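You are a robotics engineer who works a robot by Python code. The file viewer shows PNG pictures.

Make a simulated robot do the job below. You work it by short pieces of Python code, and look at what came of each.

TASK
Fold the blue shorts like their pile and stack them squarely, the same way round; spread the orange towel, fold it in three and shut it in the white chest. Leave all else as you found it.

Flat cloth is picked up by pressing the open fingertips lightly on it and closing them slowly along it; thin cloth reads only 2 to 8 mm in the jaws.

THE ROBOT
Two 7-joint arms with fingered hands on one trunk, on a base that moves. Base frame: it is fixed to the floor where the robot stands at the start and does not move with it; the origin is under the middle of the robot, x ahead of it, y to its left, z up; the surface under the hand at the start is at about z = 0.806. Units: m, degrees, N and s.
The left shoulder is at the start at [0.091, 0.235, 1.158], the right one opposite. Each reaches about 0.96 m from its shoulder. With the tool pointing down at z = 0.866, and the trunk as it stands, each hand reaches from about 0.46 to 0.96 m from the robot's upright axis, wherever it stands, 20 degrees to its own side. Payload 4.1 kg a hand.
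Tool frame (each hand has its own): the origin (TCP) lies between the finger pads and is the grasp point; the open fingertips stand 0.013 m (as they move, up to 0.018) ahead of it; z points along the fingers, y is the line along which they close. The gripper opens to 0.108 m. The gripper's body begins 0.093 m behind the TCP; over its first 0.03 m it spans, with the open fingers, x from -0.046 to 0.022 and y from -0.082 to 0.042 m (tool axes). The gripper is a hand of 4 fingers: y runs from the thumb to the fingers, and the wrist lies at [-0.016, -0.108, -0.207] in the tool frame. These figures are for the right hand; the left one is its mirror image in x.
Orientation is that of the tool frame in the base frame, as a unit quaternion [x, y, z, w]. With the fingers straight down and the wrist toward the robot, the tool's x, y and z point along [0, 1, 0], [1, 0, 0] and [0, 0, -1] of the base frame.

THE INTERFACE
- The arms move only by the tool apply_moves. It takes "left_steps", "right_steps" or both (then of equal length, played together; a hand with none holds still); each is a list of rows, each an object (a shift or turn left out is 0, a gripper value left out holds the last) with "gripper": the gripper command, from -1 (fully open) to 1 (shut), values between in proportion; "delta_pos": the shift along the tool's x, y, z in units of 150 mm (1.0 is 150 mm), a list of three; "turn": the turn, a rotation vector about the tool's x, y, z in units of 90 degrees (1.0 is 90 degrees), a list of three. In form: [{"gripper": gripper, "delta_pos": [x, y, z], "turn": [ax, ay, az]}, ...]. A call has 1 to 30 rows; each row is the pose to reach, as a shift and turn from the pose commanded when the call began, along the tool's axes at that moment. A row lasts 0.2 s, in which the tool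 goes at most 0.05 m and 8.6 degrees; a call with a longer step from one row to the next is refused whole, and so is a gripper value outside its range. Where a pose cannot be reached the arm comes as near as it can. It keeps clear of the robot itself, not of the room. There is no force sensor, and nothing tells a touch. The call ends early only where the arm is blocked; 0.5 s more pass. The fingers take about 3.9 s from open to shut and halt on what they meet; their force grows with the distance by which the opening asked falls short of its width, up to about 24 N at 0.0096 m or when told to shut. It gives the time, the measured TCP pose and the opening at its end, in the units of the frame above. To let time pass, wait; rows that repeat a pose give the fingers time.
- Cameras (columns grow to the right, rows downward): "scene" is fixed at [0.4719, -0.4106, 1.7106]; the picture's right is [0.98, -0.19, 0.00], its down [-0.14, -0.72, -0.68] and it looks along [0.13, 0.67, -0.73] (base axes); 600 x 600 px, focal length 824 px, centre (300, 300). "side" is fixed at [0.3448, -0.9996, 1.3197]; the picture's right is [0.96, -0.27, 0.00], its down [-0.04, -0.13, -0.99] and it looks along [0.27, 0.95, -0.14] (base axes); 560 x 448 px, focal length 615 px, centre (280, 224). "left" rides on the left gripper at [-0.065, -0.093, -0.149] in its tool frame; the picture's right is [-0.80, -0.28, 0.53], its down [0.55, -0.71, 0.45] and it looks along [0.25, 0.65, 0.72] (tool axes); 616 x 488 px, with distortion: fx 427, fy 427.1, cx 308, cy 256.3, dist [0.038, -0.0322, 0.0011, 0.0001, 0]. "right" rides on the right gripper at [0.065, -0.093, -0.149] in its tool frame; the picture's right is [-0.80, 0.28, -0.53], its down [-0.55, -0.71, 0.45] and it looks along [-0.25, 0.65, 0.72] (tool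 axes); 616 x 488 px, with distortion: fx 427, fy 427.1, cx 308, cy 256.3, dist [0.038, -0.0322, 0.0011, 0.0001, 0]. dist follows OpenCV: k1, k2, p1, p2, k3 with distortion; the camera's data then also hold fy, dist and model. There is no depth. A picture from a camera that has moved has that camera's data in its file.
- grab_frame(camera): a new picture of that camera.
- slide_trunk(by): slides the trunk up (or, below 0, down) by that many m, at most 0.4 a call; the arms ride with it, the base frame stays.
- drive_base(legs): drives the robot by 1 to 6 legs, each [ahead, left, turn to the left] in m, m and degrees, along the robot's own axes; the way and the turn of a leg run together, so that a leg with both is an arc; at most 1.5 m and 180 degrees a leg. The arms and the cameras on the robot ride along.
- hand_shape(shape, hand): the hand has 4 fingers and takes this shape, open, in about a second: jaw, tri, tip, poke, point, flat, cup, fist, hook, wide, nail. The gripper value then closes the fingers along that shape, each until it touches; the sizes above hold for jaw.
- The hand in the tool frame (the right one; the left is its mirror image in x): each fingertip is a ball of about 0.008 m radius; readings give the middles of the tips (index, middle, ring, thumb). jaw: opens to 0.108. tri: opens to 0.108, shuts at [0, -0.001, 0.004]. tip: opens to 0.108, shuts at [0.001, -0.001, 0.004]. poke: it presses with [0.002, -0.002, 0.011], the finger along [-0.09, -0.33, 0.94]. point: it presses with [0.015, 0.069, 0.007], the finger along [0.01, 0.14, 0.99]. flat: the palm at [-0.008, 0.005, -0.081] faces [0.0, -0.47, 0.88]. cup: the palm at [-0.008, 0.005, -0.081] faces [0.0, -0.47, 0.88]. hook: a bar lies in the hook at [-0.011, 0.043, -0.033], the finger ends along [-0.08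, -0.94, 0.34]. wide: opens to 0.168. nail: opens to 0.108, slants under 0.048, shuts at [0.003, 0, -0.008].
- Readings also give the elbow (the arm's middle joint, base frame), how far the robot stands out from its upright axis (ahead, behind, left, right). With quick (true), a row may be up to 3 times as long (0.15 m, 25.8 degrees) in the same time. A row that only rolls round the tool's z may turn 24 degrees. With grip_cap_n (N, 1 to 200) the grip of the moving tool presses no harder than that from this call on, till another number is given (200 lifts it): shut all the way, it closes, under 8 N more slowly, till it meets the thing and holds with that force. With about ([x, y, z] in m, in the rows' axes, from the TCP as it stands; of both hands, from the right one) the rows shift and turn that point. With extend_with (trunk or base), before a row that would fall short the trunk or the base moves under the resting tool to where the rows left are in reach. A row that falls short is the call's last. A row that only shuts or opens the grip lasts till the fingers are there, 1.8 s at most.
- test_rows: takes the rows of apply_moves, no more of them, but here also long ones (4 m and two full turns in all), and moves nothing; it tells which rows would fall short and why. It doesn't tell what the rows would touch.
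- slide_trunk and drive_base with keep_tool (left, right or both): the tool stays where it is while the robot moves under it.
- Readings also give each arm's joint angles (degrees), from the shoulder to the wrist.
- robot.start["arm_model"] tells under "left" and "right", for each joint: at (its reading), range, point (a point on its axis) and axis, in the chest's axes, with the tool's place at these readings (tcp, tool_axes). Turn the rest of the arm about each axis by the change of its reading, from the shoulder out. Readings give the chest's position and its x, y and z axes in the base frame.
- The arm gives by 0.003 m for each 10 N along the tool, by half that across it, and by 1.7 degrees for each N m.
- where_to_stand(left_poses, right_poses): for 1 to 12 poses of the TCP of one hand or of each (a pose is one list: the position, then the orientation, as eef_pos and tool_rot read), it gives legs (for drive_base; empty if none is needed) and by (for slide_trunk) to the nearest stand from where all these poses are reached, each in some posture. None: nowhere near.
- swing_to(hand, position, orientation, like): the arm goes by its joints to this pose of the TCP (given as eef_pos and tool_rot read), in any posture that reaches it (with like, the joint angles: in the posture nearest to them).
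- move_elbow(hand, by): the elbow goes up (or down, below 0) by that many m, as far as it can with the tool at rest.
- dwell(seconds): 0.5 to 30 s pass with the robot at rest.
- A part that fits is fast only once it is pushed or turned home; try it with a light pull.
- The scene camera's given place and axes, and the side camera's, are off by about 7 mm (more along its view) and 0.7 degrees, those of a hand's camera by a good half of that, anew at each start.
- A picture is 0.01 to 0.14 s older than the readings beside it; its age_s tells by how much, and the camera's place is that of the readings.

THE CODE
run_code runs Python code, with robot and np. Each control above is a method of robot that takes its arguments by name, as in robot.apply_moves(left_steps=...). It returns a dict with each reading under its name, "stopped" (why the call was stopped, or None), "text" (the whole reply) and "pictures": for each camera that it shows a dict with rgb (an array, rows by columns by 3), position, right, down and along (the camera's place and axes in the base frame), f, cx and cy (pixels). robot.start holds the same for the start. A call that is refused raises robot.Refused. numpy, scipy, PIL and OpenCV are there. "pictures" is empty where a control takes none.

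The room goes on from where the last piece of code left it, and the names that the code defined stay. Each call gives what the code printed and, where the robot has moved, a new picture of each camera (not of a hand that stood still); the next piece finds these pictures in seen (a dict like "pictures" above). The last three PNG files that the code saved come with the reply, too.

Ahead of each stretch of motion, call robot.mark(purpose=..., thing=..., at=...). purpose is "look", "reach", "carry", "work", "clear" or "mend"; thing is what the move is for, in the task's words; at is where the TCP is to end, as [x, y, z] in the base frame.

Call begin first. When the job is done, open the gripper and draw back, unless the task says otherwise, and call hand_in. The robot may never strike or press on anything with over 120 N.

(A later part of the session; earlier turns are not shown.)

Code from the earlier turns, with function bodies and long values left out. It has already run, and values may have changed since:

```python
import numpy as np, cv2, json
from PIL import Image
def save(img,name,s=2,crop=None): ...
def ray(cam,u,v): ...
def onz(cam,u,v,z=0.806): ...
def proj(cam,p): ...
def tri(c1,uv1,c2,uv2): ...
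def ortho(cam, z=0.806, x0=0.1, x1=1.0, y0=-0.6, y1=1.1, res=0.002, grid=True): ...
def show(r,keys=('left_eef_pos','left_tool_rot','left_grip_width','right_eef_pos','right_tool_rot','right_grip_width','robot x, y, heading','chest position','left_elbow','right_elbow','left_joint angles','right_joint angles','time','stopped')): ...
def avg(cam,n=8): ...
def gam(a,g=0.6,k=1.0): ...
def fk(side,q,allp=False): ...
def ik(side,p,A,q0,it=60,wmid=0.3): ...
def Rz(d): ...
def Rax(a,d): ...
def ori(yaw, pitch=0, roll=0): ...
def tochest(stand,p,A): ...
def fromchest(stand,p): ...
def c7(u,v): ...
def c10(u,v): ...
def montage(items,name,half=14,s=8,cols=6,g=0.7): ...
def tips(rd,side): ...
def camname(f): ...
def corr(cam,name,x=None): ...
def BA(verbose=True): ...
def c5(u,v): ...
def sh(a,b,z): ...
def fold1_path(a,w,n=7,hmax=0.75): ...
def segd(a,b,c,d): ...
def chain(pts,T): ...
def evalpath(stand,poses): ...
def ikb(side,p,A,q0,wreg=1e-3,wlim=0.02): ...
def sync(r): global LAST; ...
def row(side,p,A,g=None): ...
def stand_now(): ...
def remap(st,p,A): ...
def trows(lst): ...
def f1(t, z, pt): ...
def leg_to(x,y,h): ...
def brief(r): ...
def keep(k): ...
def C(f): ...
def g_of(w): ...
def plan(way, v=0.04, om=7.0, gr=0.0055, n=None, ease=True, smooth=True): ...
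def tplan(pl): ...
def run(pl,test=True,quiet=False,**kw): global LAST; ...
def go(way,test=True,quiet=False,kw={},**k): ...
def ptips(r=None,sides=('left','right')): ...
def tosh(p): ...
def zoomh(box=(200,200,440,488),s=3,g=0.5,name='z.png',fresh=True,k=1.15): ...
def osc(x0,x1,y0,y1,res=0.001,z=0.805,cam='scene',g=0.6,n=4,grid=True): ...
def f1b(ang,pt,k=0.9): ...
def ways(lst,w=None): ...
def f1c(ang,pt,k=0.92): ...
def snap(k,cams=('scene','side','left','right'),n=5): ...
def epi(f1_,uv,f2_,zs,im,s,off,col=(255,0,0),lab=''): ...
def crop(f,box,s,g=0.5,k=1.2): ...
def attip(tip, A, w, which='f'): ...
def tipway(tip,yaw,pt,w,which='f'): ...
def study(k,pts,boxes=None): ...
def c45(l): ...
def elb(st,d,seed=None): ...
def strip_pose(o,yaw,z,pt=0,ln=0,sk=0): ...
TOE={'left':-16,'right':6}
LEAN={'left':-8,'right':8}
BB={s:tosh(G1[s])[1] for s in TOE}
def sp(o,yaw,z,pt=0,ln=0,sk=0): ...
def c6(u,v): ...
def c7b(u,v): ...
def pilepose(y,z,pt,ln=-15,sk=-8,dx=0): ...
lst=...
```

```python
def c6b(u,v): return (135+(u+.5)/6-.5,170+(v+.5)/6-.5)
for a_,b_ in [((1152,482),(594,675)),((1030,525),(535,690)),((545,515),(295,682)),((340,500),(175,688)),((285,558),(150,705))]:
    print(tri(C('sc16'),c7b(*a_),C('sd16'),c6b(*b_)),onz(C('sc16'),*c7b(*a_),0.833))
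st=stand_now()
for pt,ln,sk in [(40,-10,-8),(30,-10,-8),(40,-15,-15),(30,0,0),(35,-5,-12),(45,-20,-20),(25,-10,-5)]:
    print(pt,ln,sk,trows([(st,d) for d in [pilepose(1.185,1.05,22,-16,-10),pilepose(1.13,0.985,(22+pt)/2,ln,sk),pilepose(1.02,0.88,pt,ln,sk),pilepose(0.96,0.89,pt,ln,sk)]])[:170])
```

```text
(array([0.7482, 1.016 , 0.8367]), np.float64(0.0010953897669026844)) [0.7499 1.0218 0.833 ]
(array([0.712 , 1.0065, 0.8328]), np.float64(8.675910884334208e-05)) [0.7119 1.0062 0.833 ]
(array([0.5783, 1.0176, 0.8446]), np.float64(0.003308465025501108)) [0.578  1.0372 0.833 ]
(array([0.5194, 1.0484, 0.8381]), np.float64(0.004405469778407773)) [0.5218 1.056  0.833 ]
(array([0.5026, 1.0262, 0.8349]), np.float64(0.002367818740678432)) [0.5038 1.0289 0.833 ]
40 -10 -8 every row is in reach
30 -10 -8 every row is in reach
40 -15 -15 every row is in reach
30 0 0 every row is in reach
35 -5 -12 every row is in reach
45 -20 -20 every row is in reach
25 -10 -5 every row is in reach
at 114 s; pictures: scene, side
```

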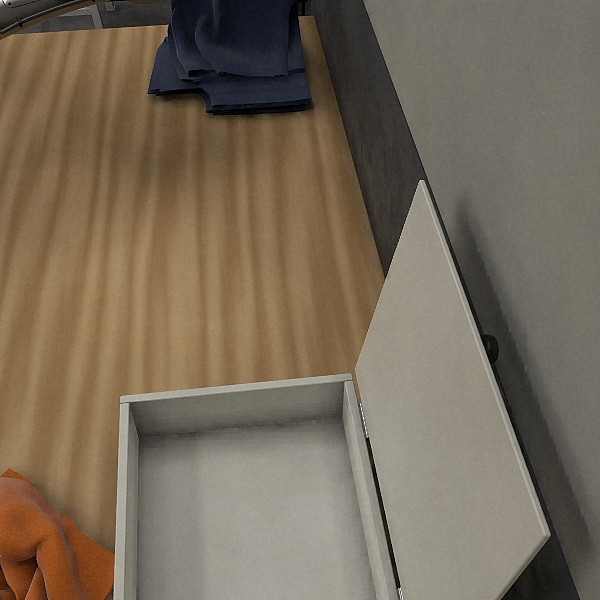

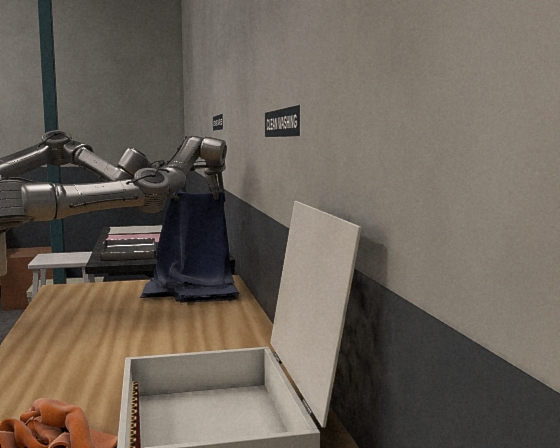

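```python
EP=Rz(87); HP=np.array([0.748,1.012,0])
def sp2(a,b,z,al,pt,ln=0,sk=0):
    mid=HP+EP@[a,b,0]+[0,0,z]; Y=Rz(87-al); hs=(BB['left']-BB['right'])/2
    v=Y@Rax([1,0,0],-al)@[0,hs,0]
    return {s:(mid+(v if s=='left' else -v),Rz(87-al+sk)@Rax([1,0,0],-al+ln)@Rax([0,1,0],-pt)@ori(TOE[s],0,LEAN[s])) for s in ('left','right')}
u=sp2(0.04,0.2,1.278,15,6,5)
print(u['left'][0],u['right'][0])
robot.mark(purpose="mend",thing="blue shorts",at=list(map(float,u['right'][0])))
R=go(ways([sp2(0.11,0.15,1.20,8,12,-4,-4),u]),v=0.025)
robot.dwell(seconds=0.5) if False else None
snap(17)
Image.fromarray(crop('sd17',(125,130,260,310),6,0.45,1.3)).save('s.png')
Image.fromarray(crop('sc17',(140,0,330,125),7,0.45,1.3)).save('a.png')
```

```text
[0.4852 1.0836 1.2596] [0.6155 1.0412 1.2964]
rows 12
left [0.4865, 1.0828, 1.2599] w 0.0085 cmd-meas [-0.0013  0.0008 -0.0003] q [121.3, 40.4, -77.5, 107.5, 78.5, -98.7, 125.6] elb [0.143, 1.282, 1.397]
right [0.6155, 1.0416, 1.2942] w 0.0056 cmd-meas [ 0.     -0.0004  0.0022] q [95.1, 48.1, -37.6, 78.4, 92.2, -89.3, 1.0] elb [0.466, 0.686, 1.271]
base [-0.0865, 0.848, 26.0] chest z 1.142 t 117.3 stopped None
["left joints allow a turn about the tool's z of: [210.0, -80.0]", "right joints allow a turn about the tool's z of: [40.0, -50.0]"]
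at 118 s; pictures: scene, right, left, side, s.png, a.png
```

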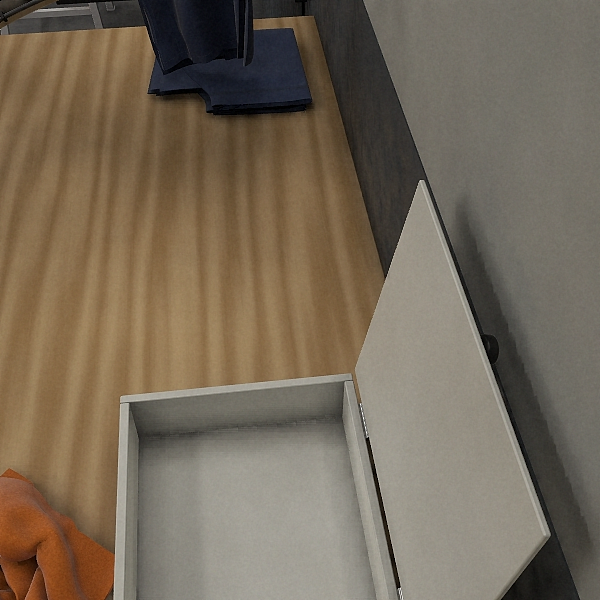

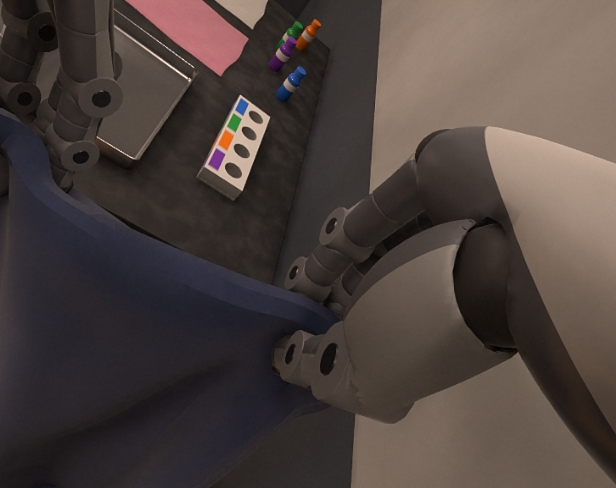

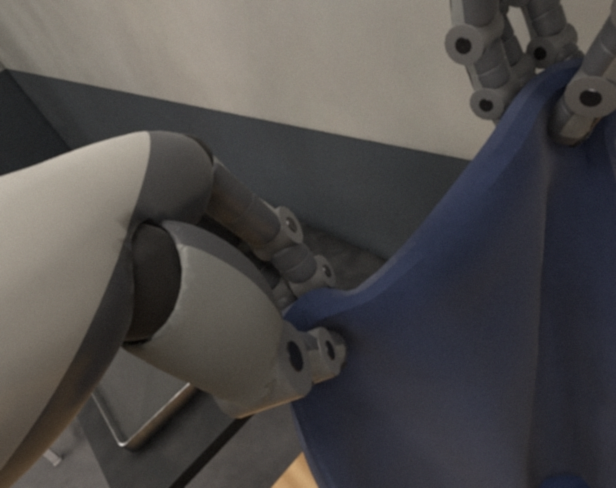

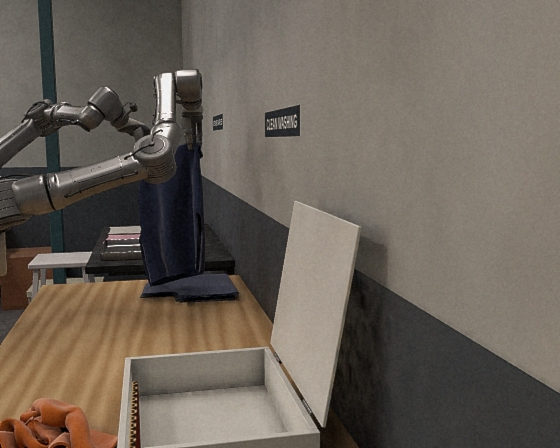

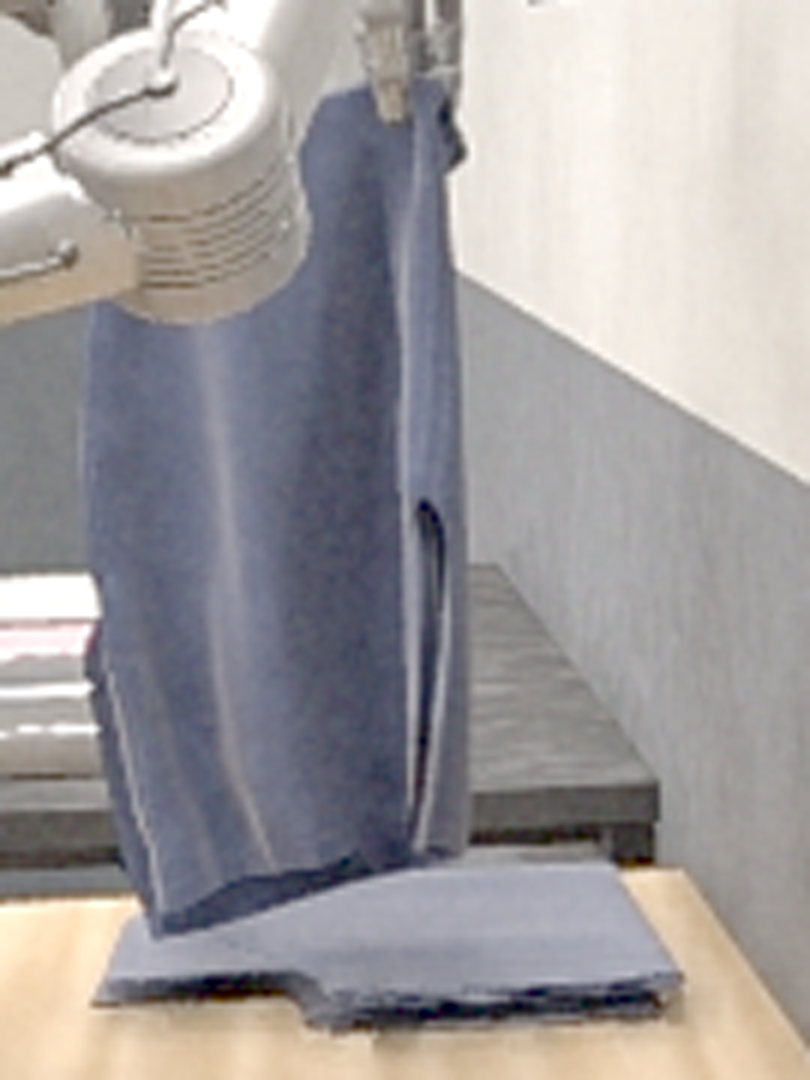

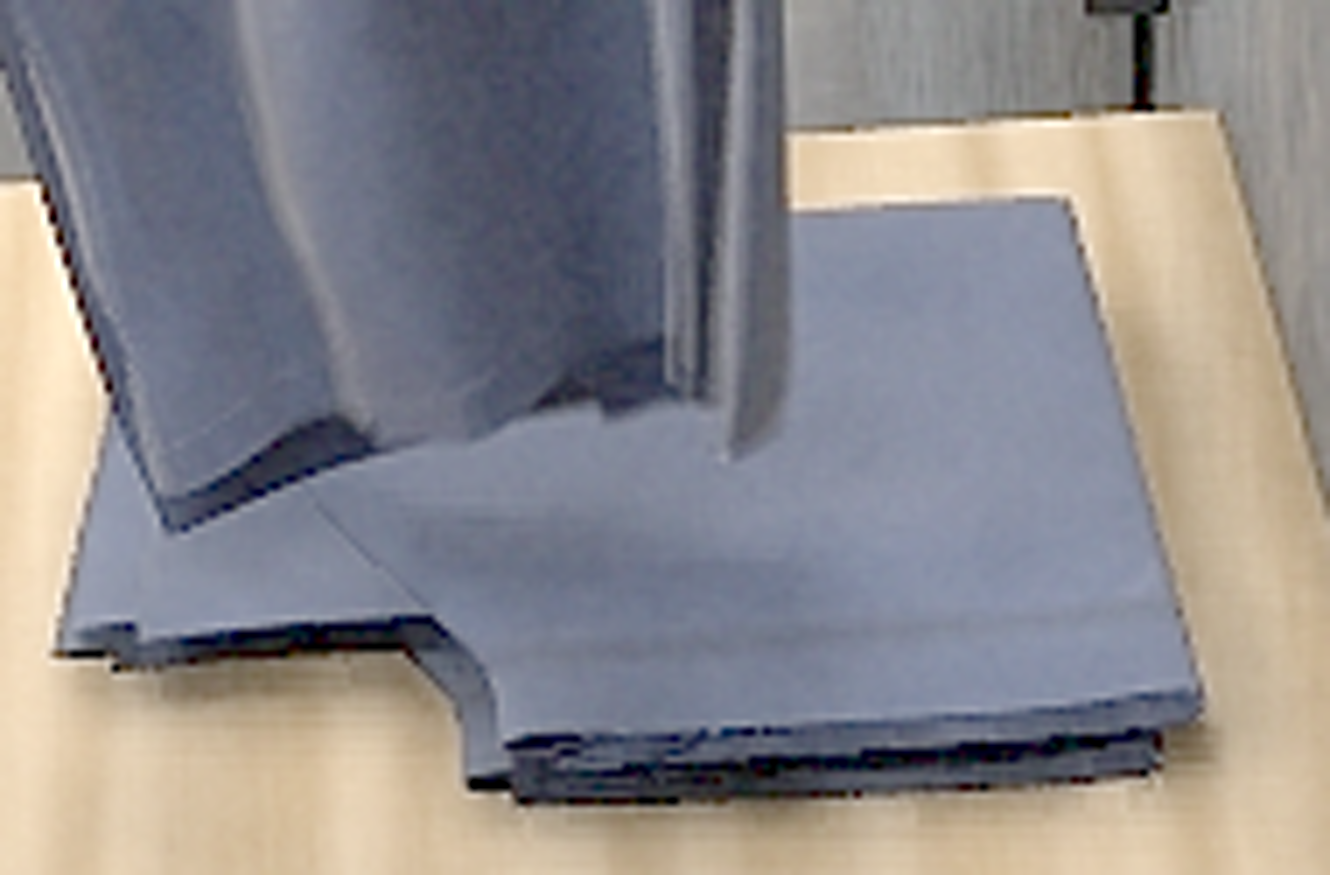

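```python
def c6c(u,v): return (125+(u+.5)/6-.5,130+(v+.5)/6-.5)
for a_,b_ in [((172,530),(155,938)),((165,500),(157,915)),((730,460),(413,866)),((785,425),(465,855)),((375,440),(272,872)),((670,395),(405,862))]:
    print(tri(C('sc17'),c7b(*a_),C('sd17'),c6c(*b_)))
ptips(); zoomh((100,60,440,488),2)
```

```text
(array([0.4734, 1.0424, 0.8373]), np.float64(0.0007365118680733974))
(array([0.4735, 1.0325, 0.8526]), np.float64(0.0009355320952859272))
(array([0.6162, 0.9779, 0.8816]), np.float64(0.017579470260894046))
(array([0.6392, 0.9858, 0.8847]), np.float64(0.004412855422831391))
(array([0.5332, 1.0101, 0.8775]), np.float64(0.0031797234754029785))
(array([0.6119, 1.0247, 0.8744]), np.float64(0.0051459166213959455))
left tool [[-0.0103, 0.0123, 0.0038], [0.0089, 0.0143, 0.0037], [0.0273, 0.0063, 0.0001], [-0.0022, -0.0059, 0.0006]] z [1.261  1.2561 1.2532 1.259 ]
right tool [[0.0102, 0.0112, 0.0044], [-0.0098, 0.0122, 0.0051], [-0.0268, 0.007, 0.0012], [0.0008, -0.0075, 0.0014]] z [1.2903 1.2907 1.2949 1.2921]
at 122 s; pictures: z.png
```

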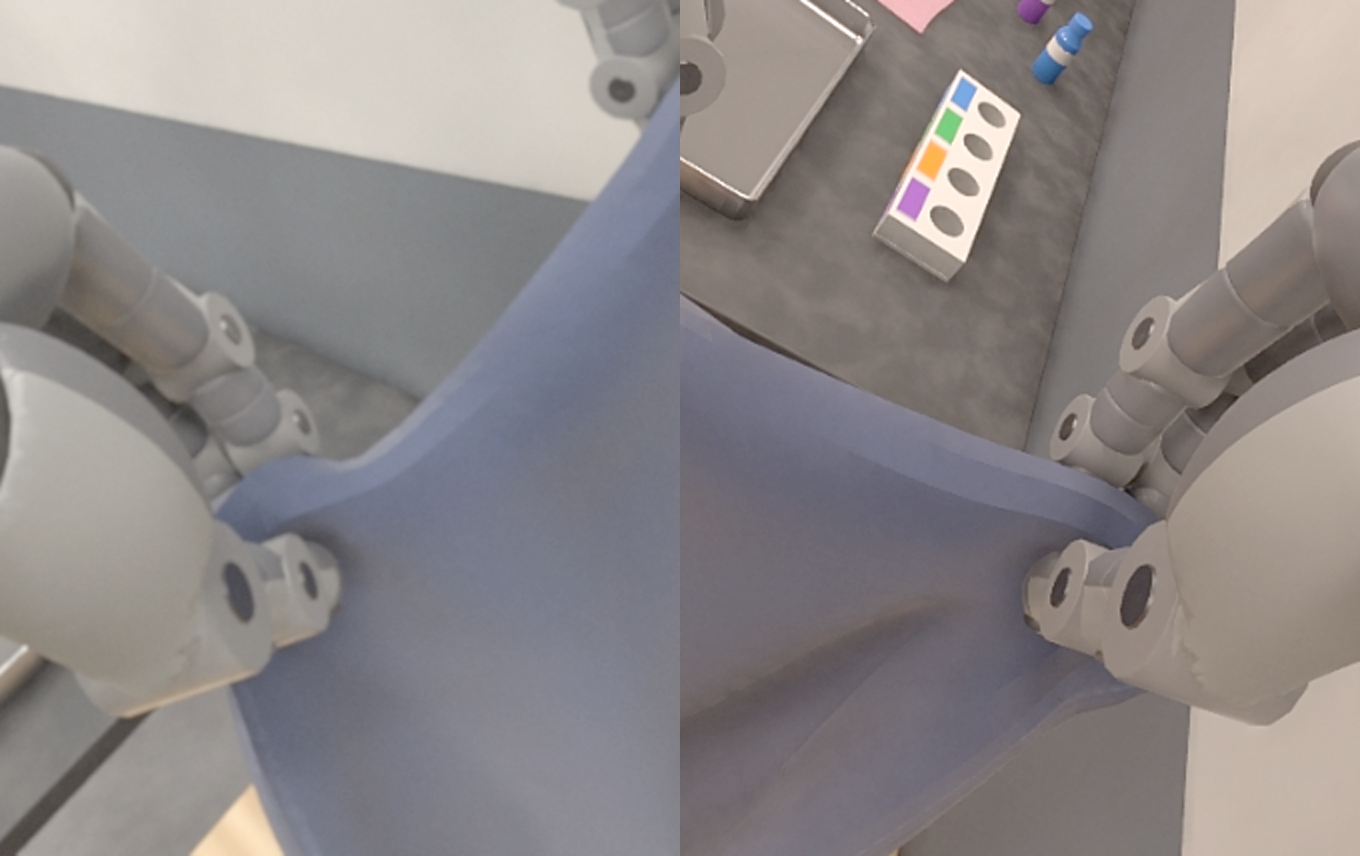

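```python
u=sp2(0.085,0.115,1.228,8,8,0)
robot.mark(purpose="carry",thing="blue shorts",at=list(map(float,u['right'][0])))
R=go(ways([sp2(0.06,0.19,1.247,14,7,4),u]),v=0.015)
def look(k):
    snap(k,cams=('scene','side'),n=3); k=str(k)
    Image.fromarray(np.hstack([crop('sd'+k,(125,165,260,311),5,0.45,1.3),cv2.resize(crop('sc'+k,(140,0,330,125),5,0.45,1.3),(1110,730))])).save('a.png')
look(18)
```

```text
rows 10
left [0.5702, 1.1151, 1.2189] w 0.0083 cmd-meas [-0.0015  0.0012 -0.0008] q [117.7, 31.2, -83.9, 89.9, 72.8, -96.7, 121.3] elb [0.191, 1.247, 1.364]
right [0.7077, 1.0905, 1.2372] w 0.0034 cmd-meas [-0.0011 -0.001   0.0007] q [100.1, 33.3, -38.0, 38.7, 91.8, -86.3, -29.8] elb [0.448, 0.788, 1.28]
base [-0.0865, 0.848, 26.0] chest z 1.1435 t 124.3 stopped None
["left joints allow a turn about the tool's z of: [170.0, -60.0]", "right joints allow a turn about the tool's z of: [30.0, 0.0]"]
at 124 s; pictures: scene, right, left, side, a.png
```

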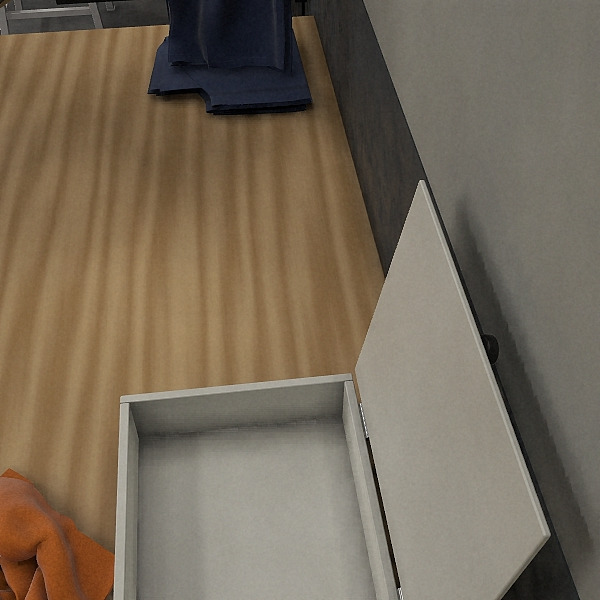

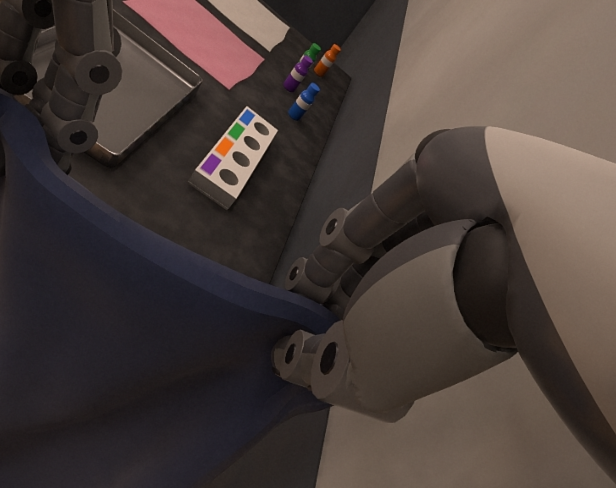

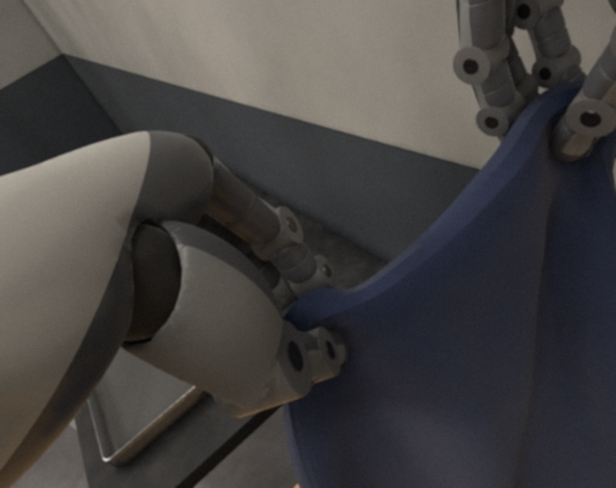

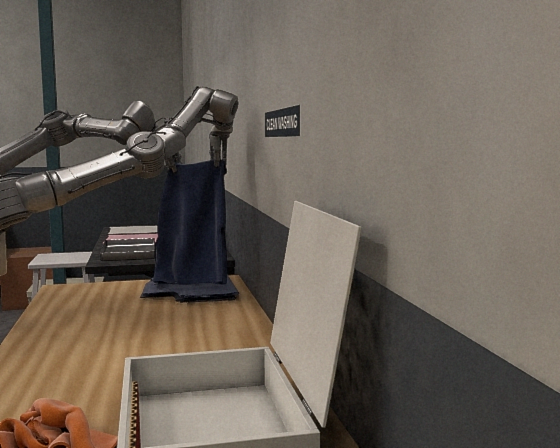

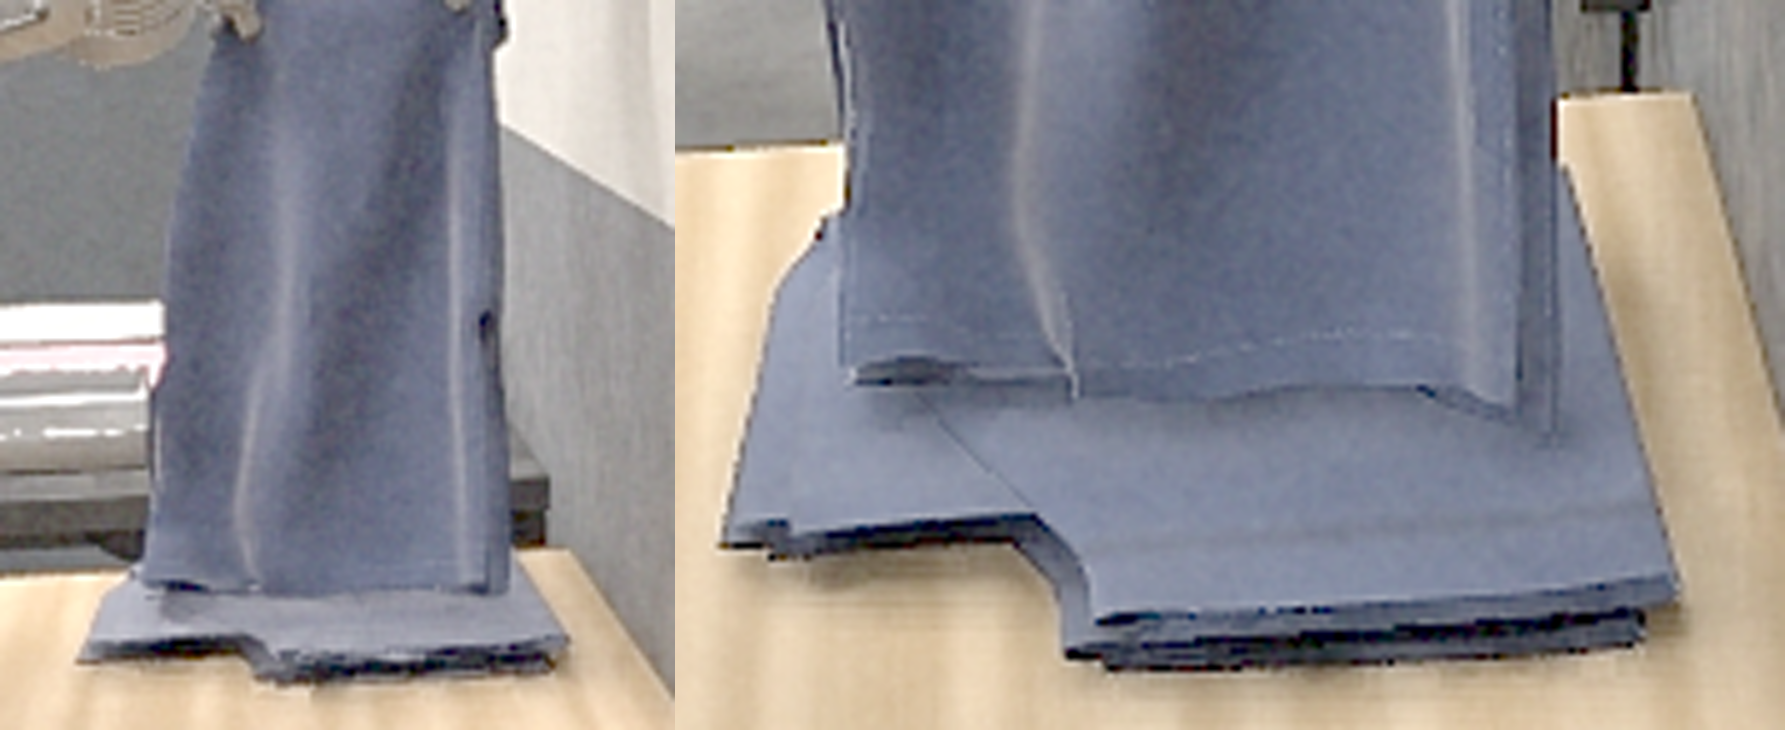

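```python
u=sp2(0.118,0.102,1.15,4,12,-6,-4)
robot.mark(purpose="carry",thing="blue shorts",at=list(map(float,u['right'][0])))
R=go(ways([u]),v=0.014); ptips()
look(19)
```

```text
rows 8
left [0.5832, 1.1426, 1.1453] w 0.0083 cmd-meas [-0.0011  0.0012 -0.0002] q [112.1, 31.6, -89.7, 94.8, 63.9, -93.8, 127.5] elb [0.201, 1.267, 1.327]
right [0.7229, 1.1269, 1.1544] w 0.0033 cmd-meas [-0.0004 -0.0003  0.0005] q [90.1, 32.2, -37.2, 48.1, 88.5, -76.1, -29.7] elb [0.464, 0.781, 1.213]
base [-0.0864, 0.848, 26.0] chest z 1.1428 t 126.6 stopped None
["left joints allow a turn about the tool's z of: [100.0, -70.0]", "right joints allow a turn about the tool's z of: [30.0, 0.0]"]
left tool [[-0.0095, 0.0133, 0.0055], [0.0089, 0.0143, 0.0037], [0.0273, 0.0063, 0.0001], [-0.0022, -0.0059, 0.0006]] z [1.1456 1.1431 1.1401 1.1438]
right tool [[0.0098, 0.0109, 0.0048], [-0.0093, 0.0128, 0.0046], [-0.0268, 0.0054, 0.0012], [0.0008, -0.0075, 0.0014]] z [1.1512 1.1528 1.1557 1.1516]
at 127 s; pictures: scene, right, left, side, a.png
```

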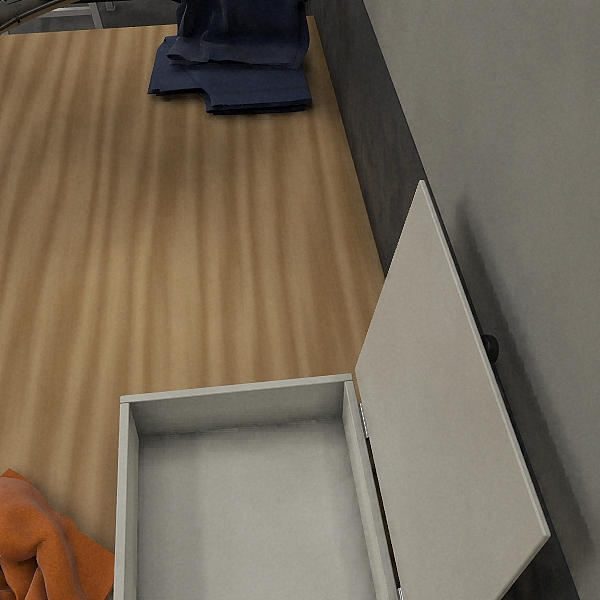

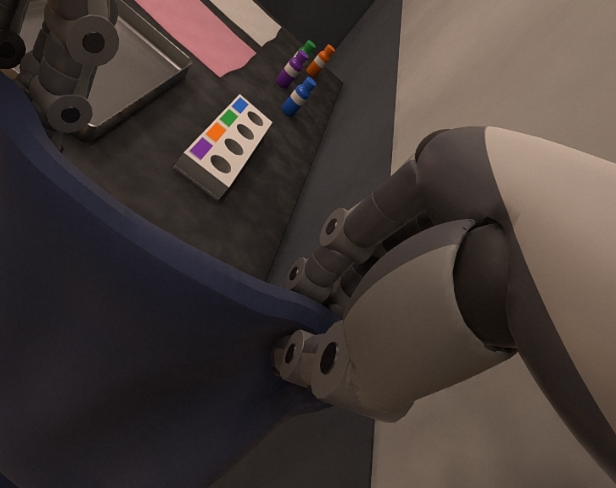

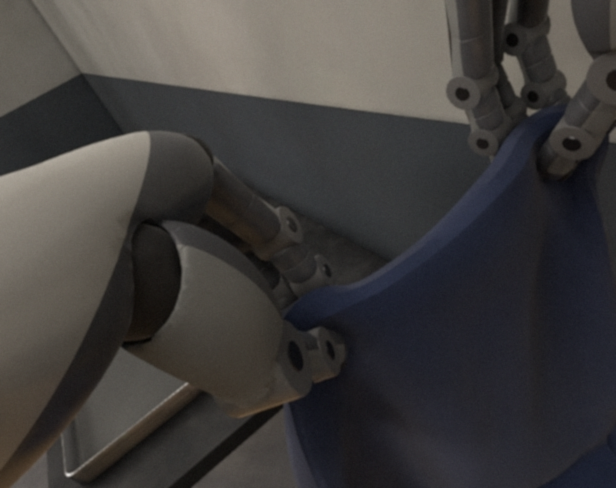

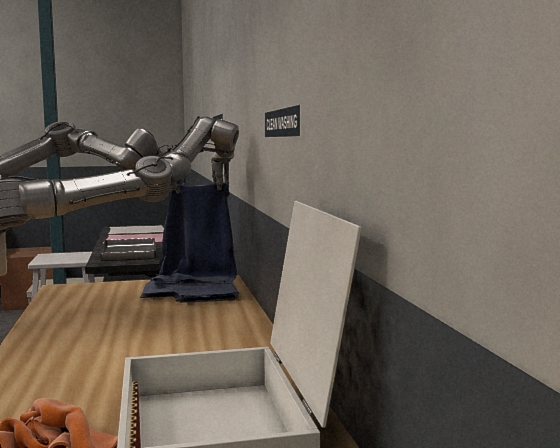

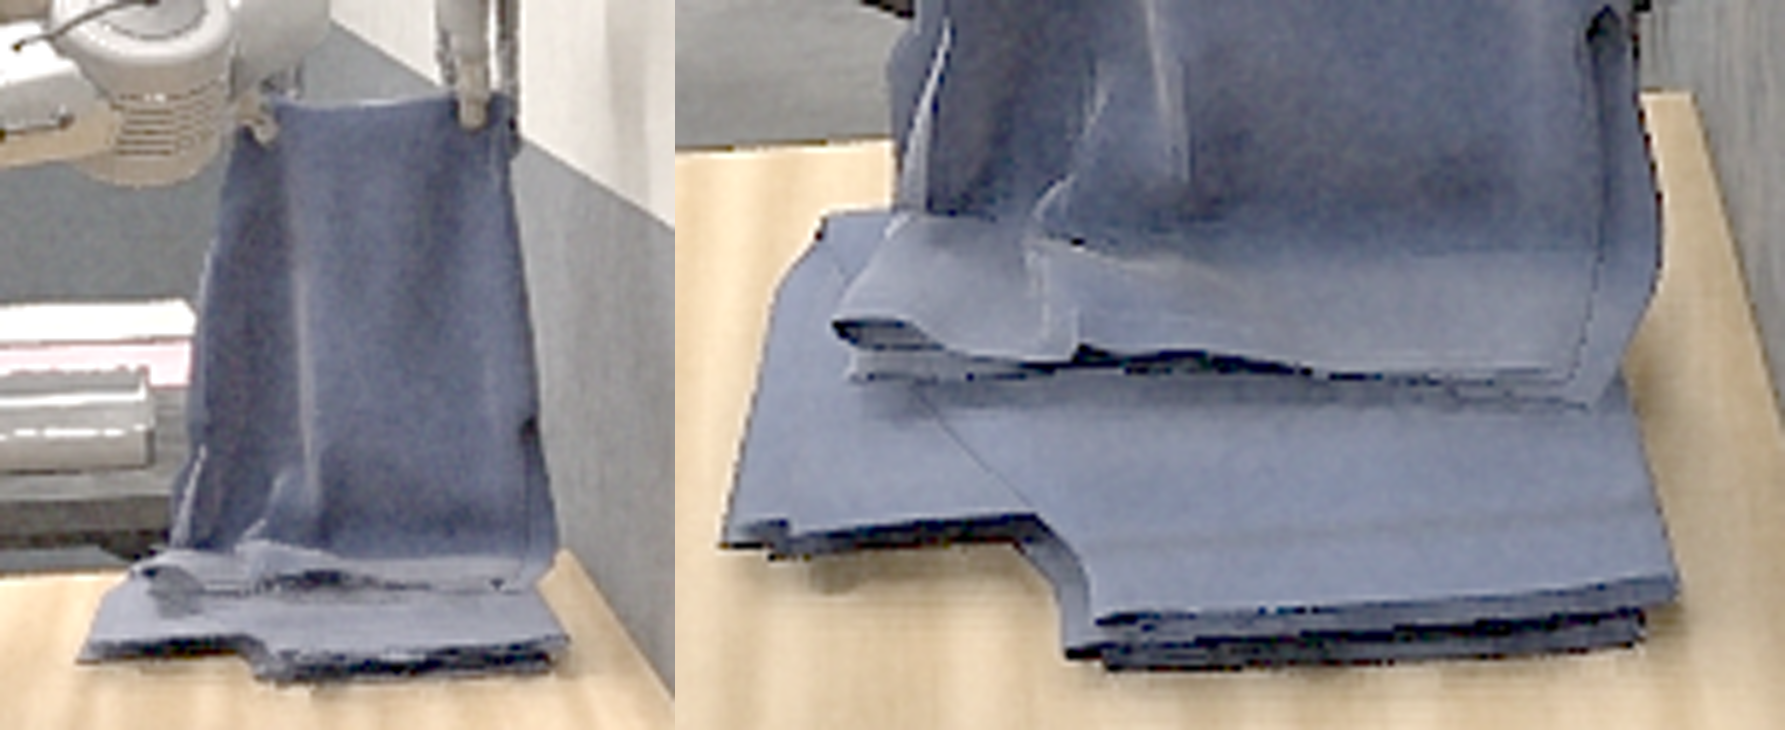

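```python
def lk(k,pairs):
    k=str(k)
    for a_,b_ in pairs:
        ua=(140+(a_[0]-675+.5)/5.842-.5,(a_[1]+.5)/5.84-.5); ub=(125+(b_[0]+.5)/5-.5,165+(b_[1]+.5)/5-.5)
        p,e=tri(C('sc'+k),ua,C('sd'+k),ub); print(p.round(3),round(e,3),'pile frame',(EP.T@(p-HP))[:2].round(3))
lk(19,[((1590,405),(520,592)),((1572,378),(503,583)),((835,325),(132,572)),((850,378),(150,598)),((1660,240),(557,560))])
lk(19,[((1675,578),(568,636)),((1097,620),(265,650)),((790,535),(112,642))])
lk(18,[((1550,440),(505,596)),((1515,415),(487,592)),((852,380),(147,585))])
```

```text
[0.733 1.023 0.833] 0.002 pile frame [0.011 0.016]
[0.726 1.036 0.837] 0.007 pile frame [0.022 0.023]
[0.482 1.1   0.847] 0.005 pile frame [0.074 0.27 ]
[0.489 1.09  0.831] 0.003 pile frame [0.065 0.263]
[0.78  1.134 0.828] 0.001 pile frame [ 0.124 -0.026]
[0.745 0.927 0.825] 0.0 pile frame [-0.085 -0.001]
[0.552 0.935 0.828] 0.005 pile frame [-0.088  0.191]
[0.46  1.013 0.821] 0.001 pile frame [-0.014  0.288]
[0.716 0.997 0.837] 0.001 pile frame [-0.017  0.031]
[0.707 1.016 0.837] 0.001 pile frame [0.002 0.041]
[0.487 1.065 0.846] 0.001 pile frame [0.039 0.263]
at 127 s; pictures: none, as the robot has not moved
```

```python
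def sp3(a,b,z,al,yaw,pt,ln=0,sk=0):
    mid=HP+EP@[a,b,0]+[0,0,z]; Y=Rz(yaw); hs=(BB['left']-BB['right'])/2
    v=Y@Rax([1,0,0],-al)@[0,hs,0]
    return {s:(mid+(v if s=='left' else -v),Rz(yaw+sk)@Rax([1,0,0],-al+ln)@Rax([0,1,0],-pt)@ori(TOE[s],0,LEAN[s])) for s in ('left','right')}
u=sp3(0.028,0.122,1.224,8,90,8,0,-6)
robot.mark(purpose="mend",thing="blue shorts",at=list(map(float,u['right'][0])))
R=go(ways([sp3(0.09,0.12,1.235,9,83,8,0,-2),sp3(0.035,0.165,1.285,13,88,6,3,-5),sp3(0.0,0.19,1.268,14,90,6,4,-6),sp3(0.008,0.19,1.238,14,90,7,4,-6),u]),v=0.018)
look(20)
```

```text
rows 21
left [0.5584, 1.0459, 1.2144] w 0.0081 cmd-meas [-0.001   0.0004 -0.0003] q [127.8, 23.5, -92.4, 87.2, 84.3, -95.4, 131.1] elb [0.191, 1.173, 1.404]
right [0.6983, 1.0456, 1.2329] w 0.0033 cmd-meas [-0.0004  0.0007  0.001 ] q [94.7, 39.9, -35.0, 50.4, 95.4, -90.0, -30.0] elb [0.465, 0.738, 1.257]
base [-0.0865, 0.848, 26.0] chest z 1.1432 t 131.7 stopped None
["left joints allow a turn about the tool's z of: [190.0, -50.0]", "right joints allow a turn about the tool's z of: [20.0, -10.0]"]
at 132 s; pictures: scene, right, left, side, a.png
```

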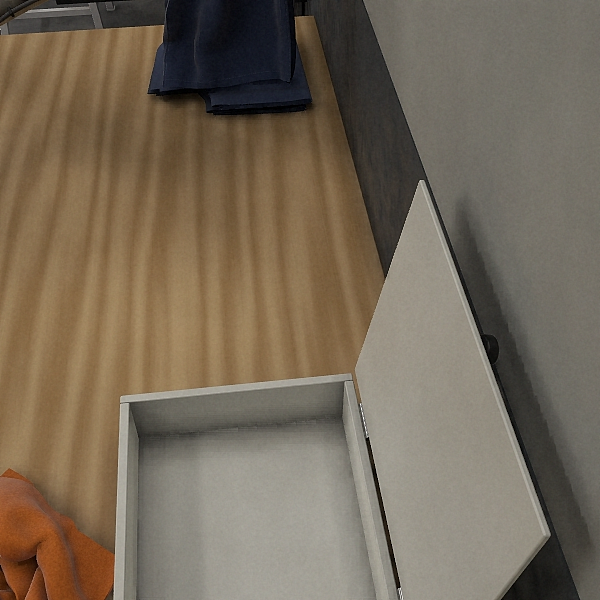

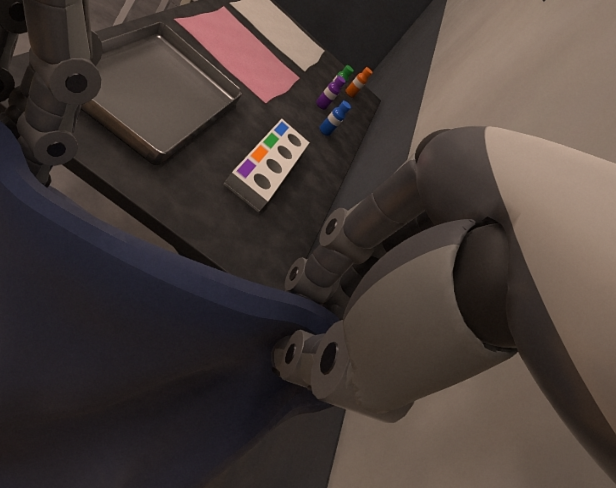

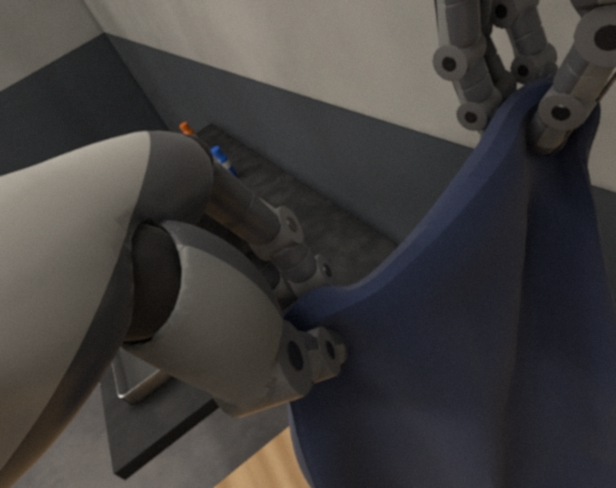

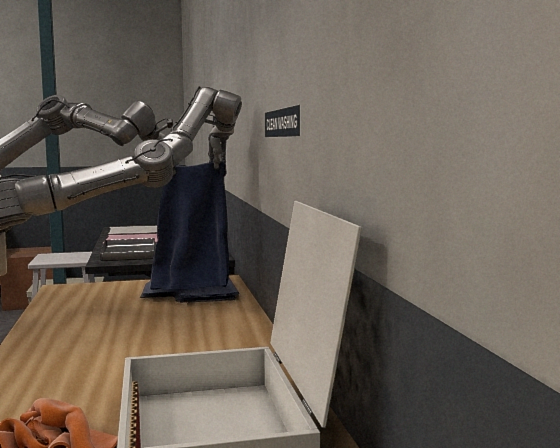

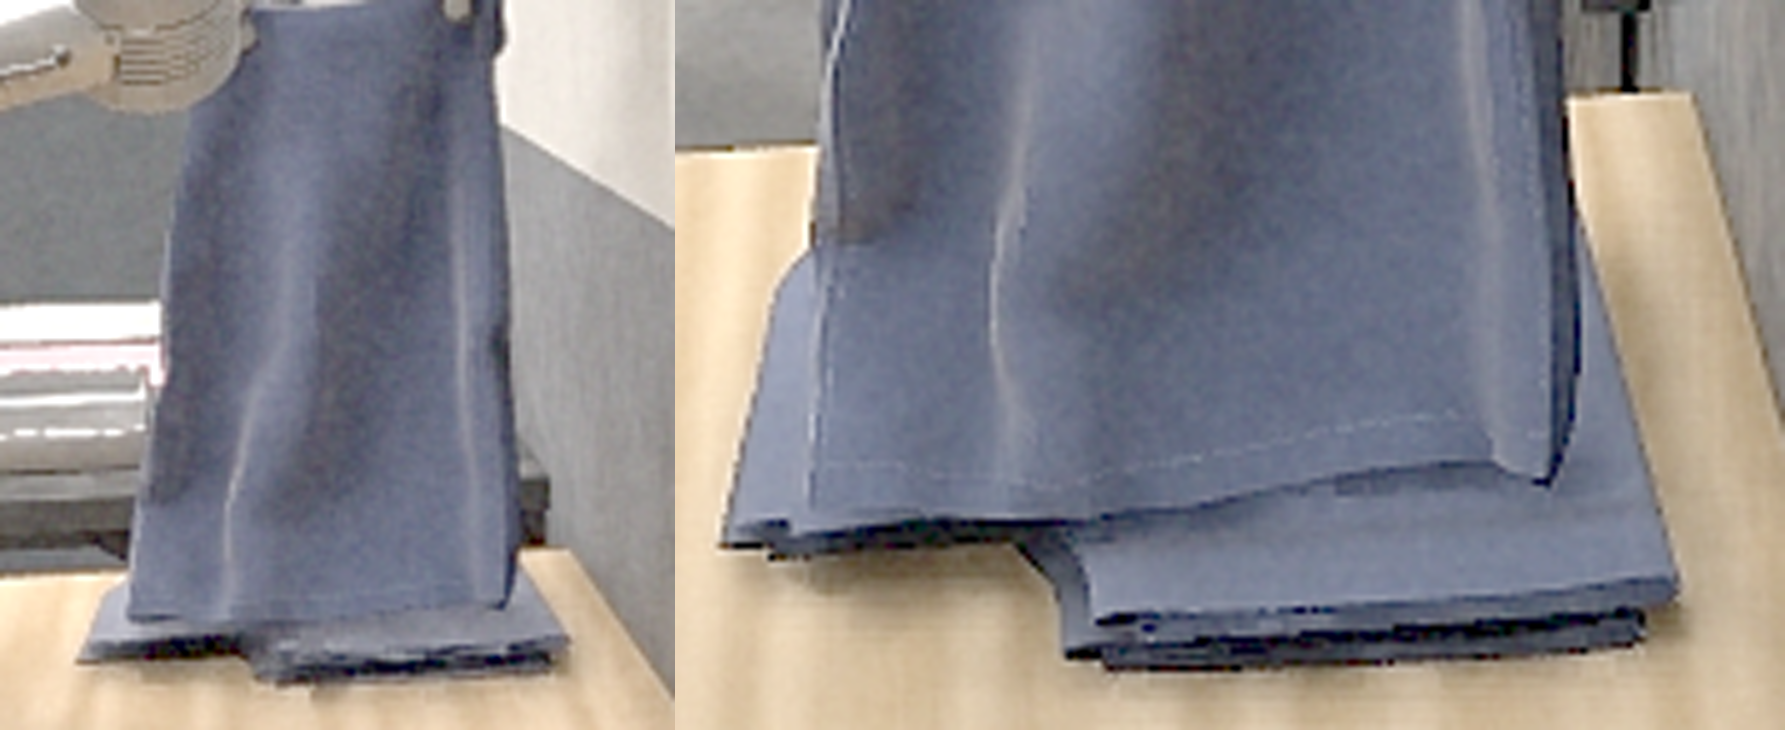

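```python
lk(20,[((1550,482),(502,606)),((808,515),(128,612)),((1000,520),(228,618))])
u=sp3(0.168,0.110,1.112,3,88,16,-12,-9)
robot.mark(purpose="carry",thing="blue shorts",at=list(map(float,u['right'][0])))
R=go(ways([sp3(0.095,0.114,1.172,6,89,12,-6,-7),u]),v=0.016)
look(21)
```

```text
[0.711 0.973 0.836] 0.001 pile frame [-0.04   0.035]
[0.468 0.98  0.849] 0.001 pile frame [-0.047  0.278]
[0.53  0.978 0.841] 0.002 pile frame [-0.046  0.216]
rows 13
left [0.5778, 1.188, 1.1078] w 0.0063 cmd-meas [-0.0016 -0.      0.0005] q [116.5, 35.4, -105.9, 102.5, 59.2, -83.8, 140.2] elb [0.179, 1.279, 1.352]
right [0.7179, 1.1838, 1.1152] w 0.0032 cmd-meas [-0.0002 -0.0007  0.0005] q [87.1, 28.2, -40.1, 50.9, 84.8, -66.3, -30.3] elb [0.461, 0.801, 1.184]
base [-0.0864, 0.848, 26.0] chest z 1.1431 t 135.1 stopped None
["left joints allow a turn about the tool's z of: [250.0, -60.0]", "right joints allow a turn about the tool's z of: [30.0, -10.0]"]
at 135 s; pictures: scene, right, left, side, a.png
```

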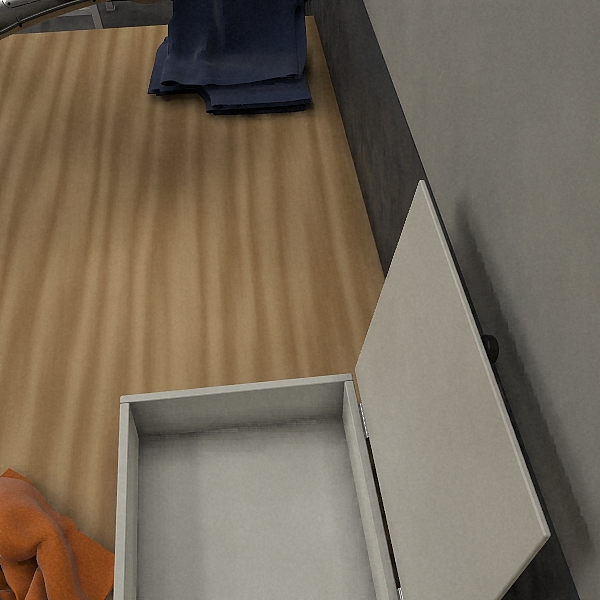

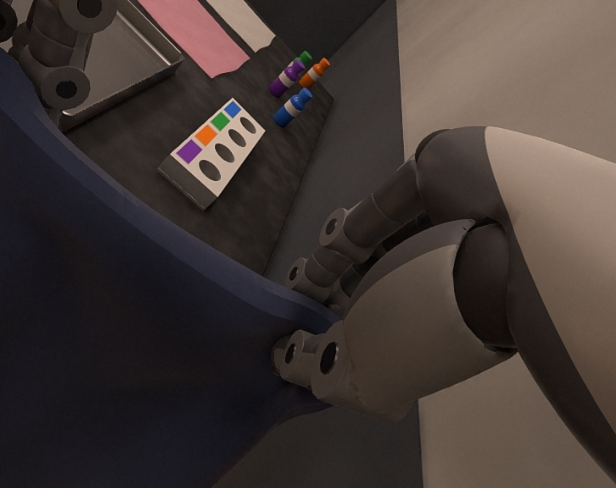

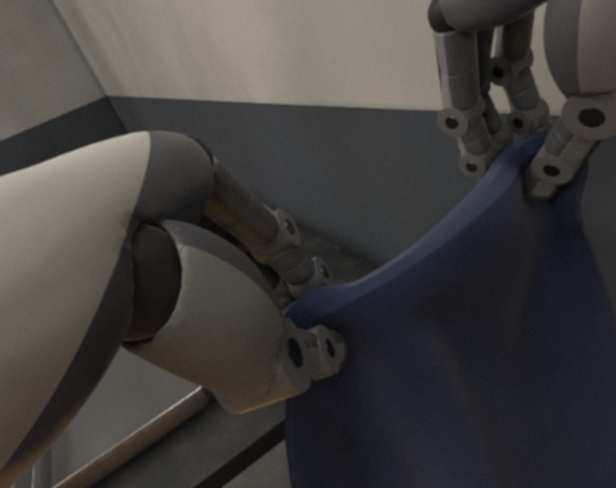

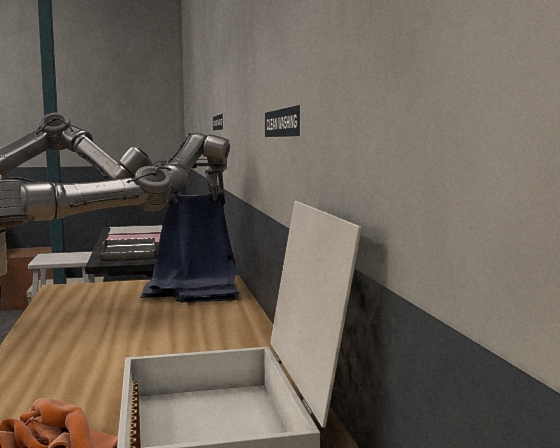

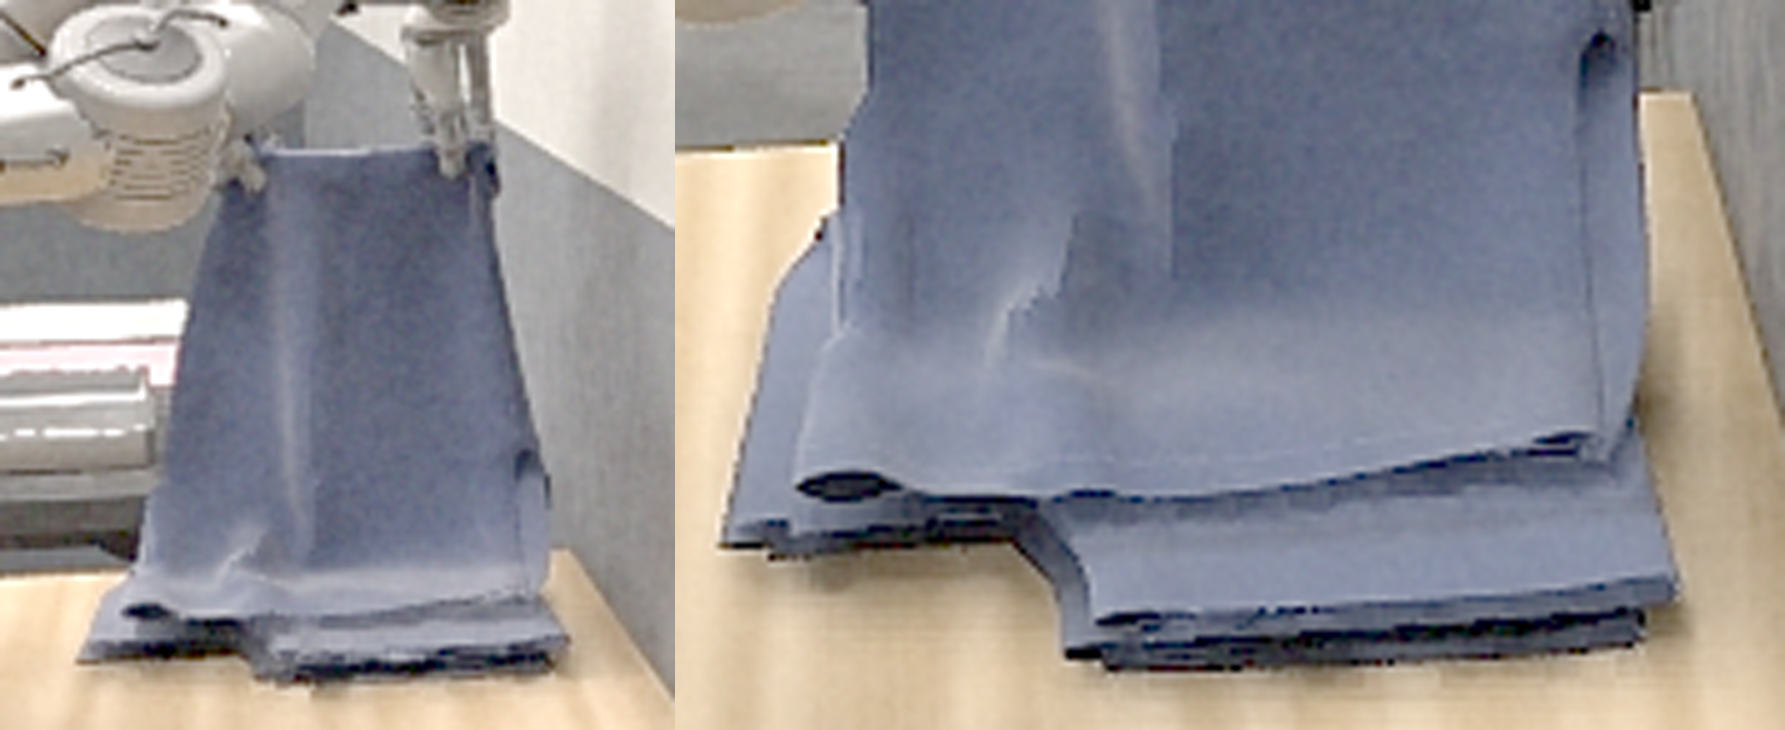

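```python
lk(21,[((1595,433),(522,591)),((797,486),(121,610)),((1200,497),(320,617)),((1612,458),(530,603)),((1648,270),(549,550))])
snap(22,cams=('scene','side'),n=10)
Image.fromarray(np.vstack([crop('sd22',(140,265,245,305),13,0.45,1.3),crop('sc22',(150,50,320,120),8,0.45,1.3)[:, :1360][:,:1365].repeat(1,0) if False else cv2.resize(crop('sc22',(150,50,320,120),8,0.45,1.3),(1365,560))])).save('a.png')
```

```text
[0.729 0.993 0.841] 0.003 pile frame [-0.02   0.018]
[0.465 1.005 0.844] 0.001 pile frame [-0.022  0.282]
[0.594 0.992 0.833] 0.004 pile frame [-0.028  0.152]
[0.734 0.989 0.833] 0.003 pile frame [-0.023  0.013]
[0.765 1.081 0.848] 0.001 pile frame [ 0.07  -0.013]
at 135 s; pictures: a.png
```

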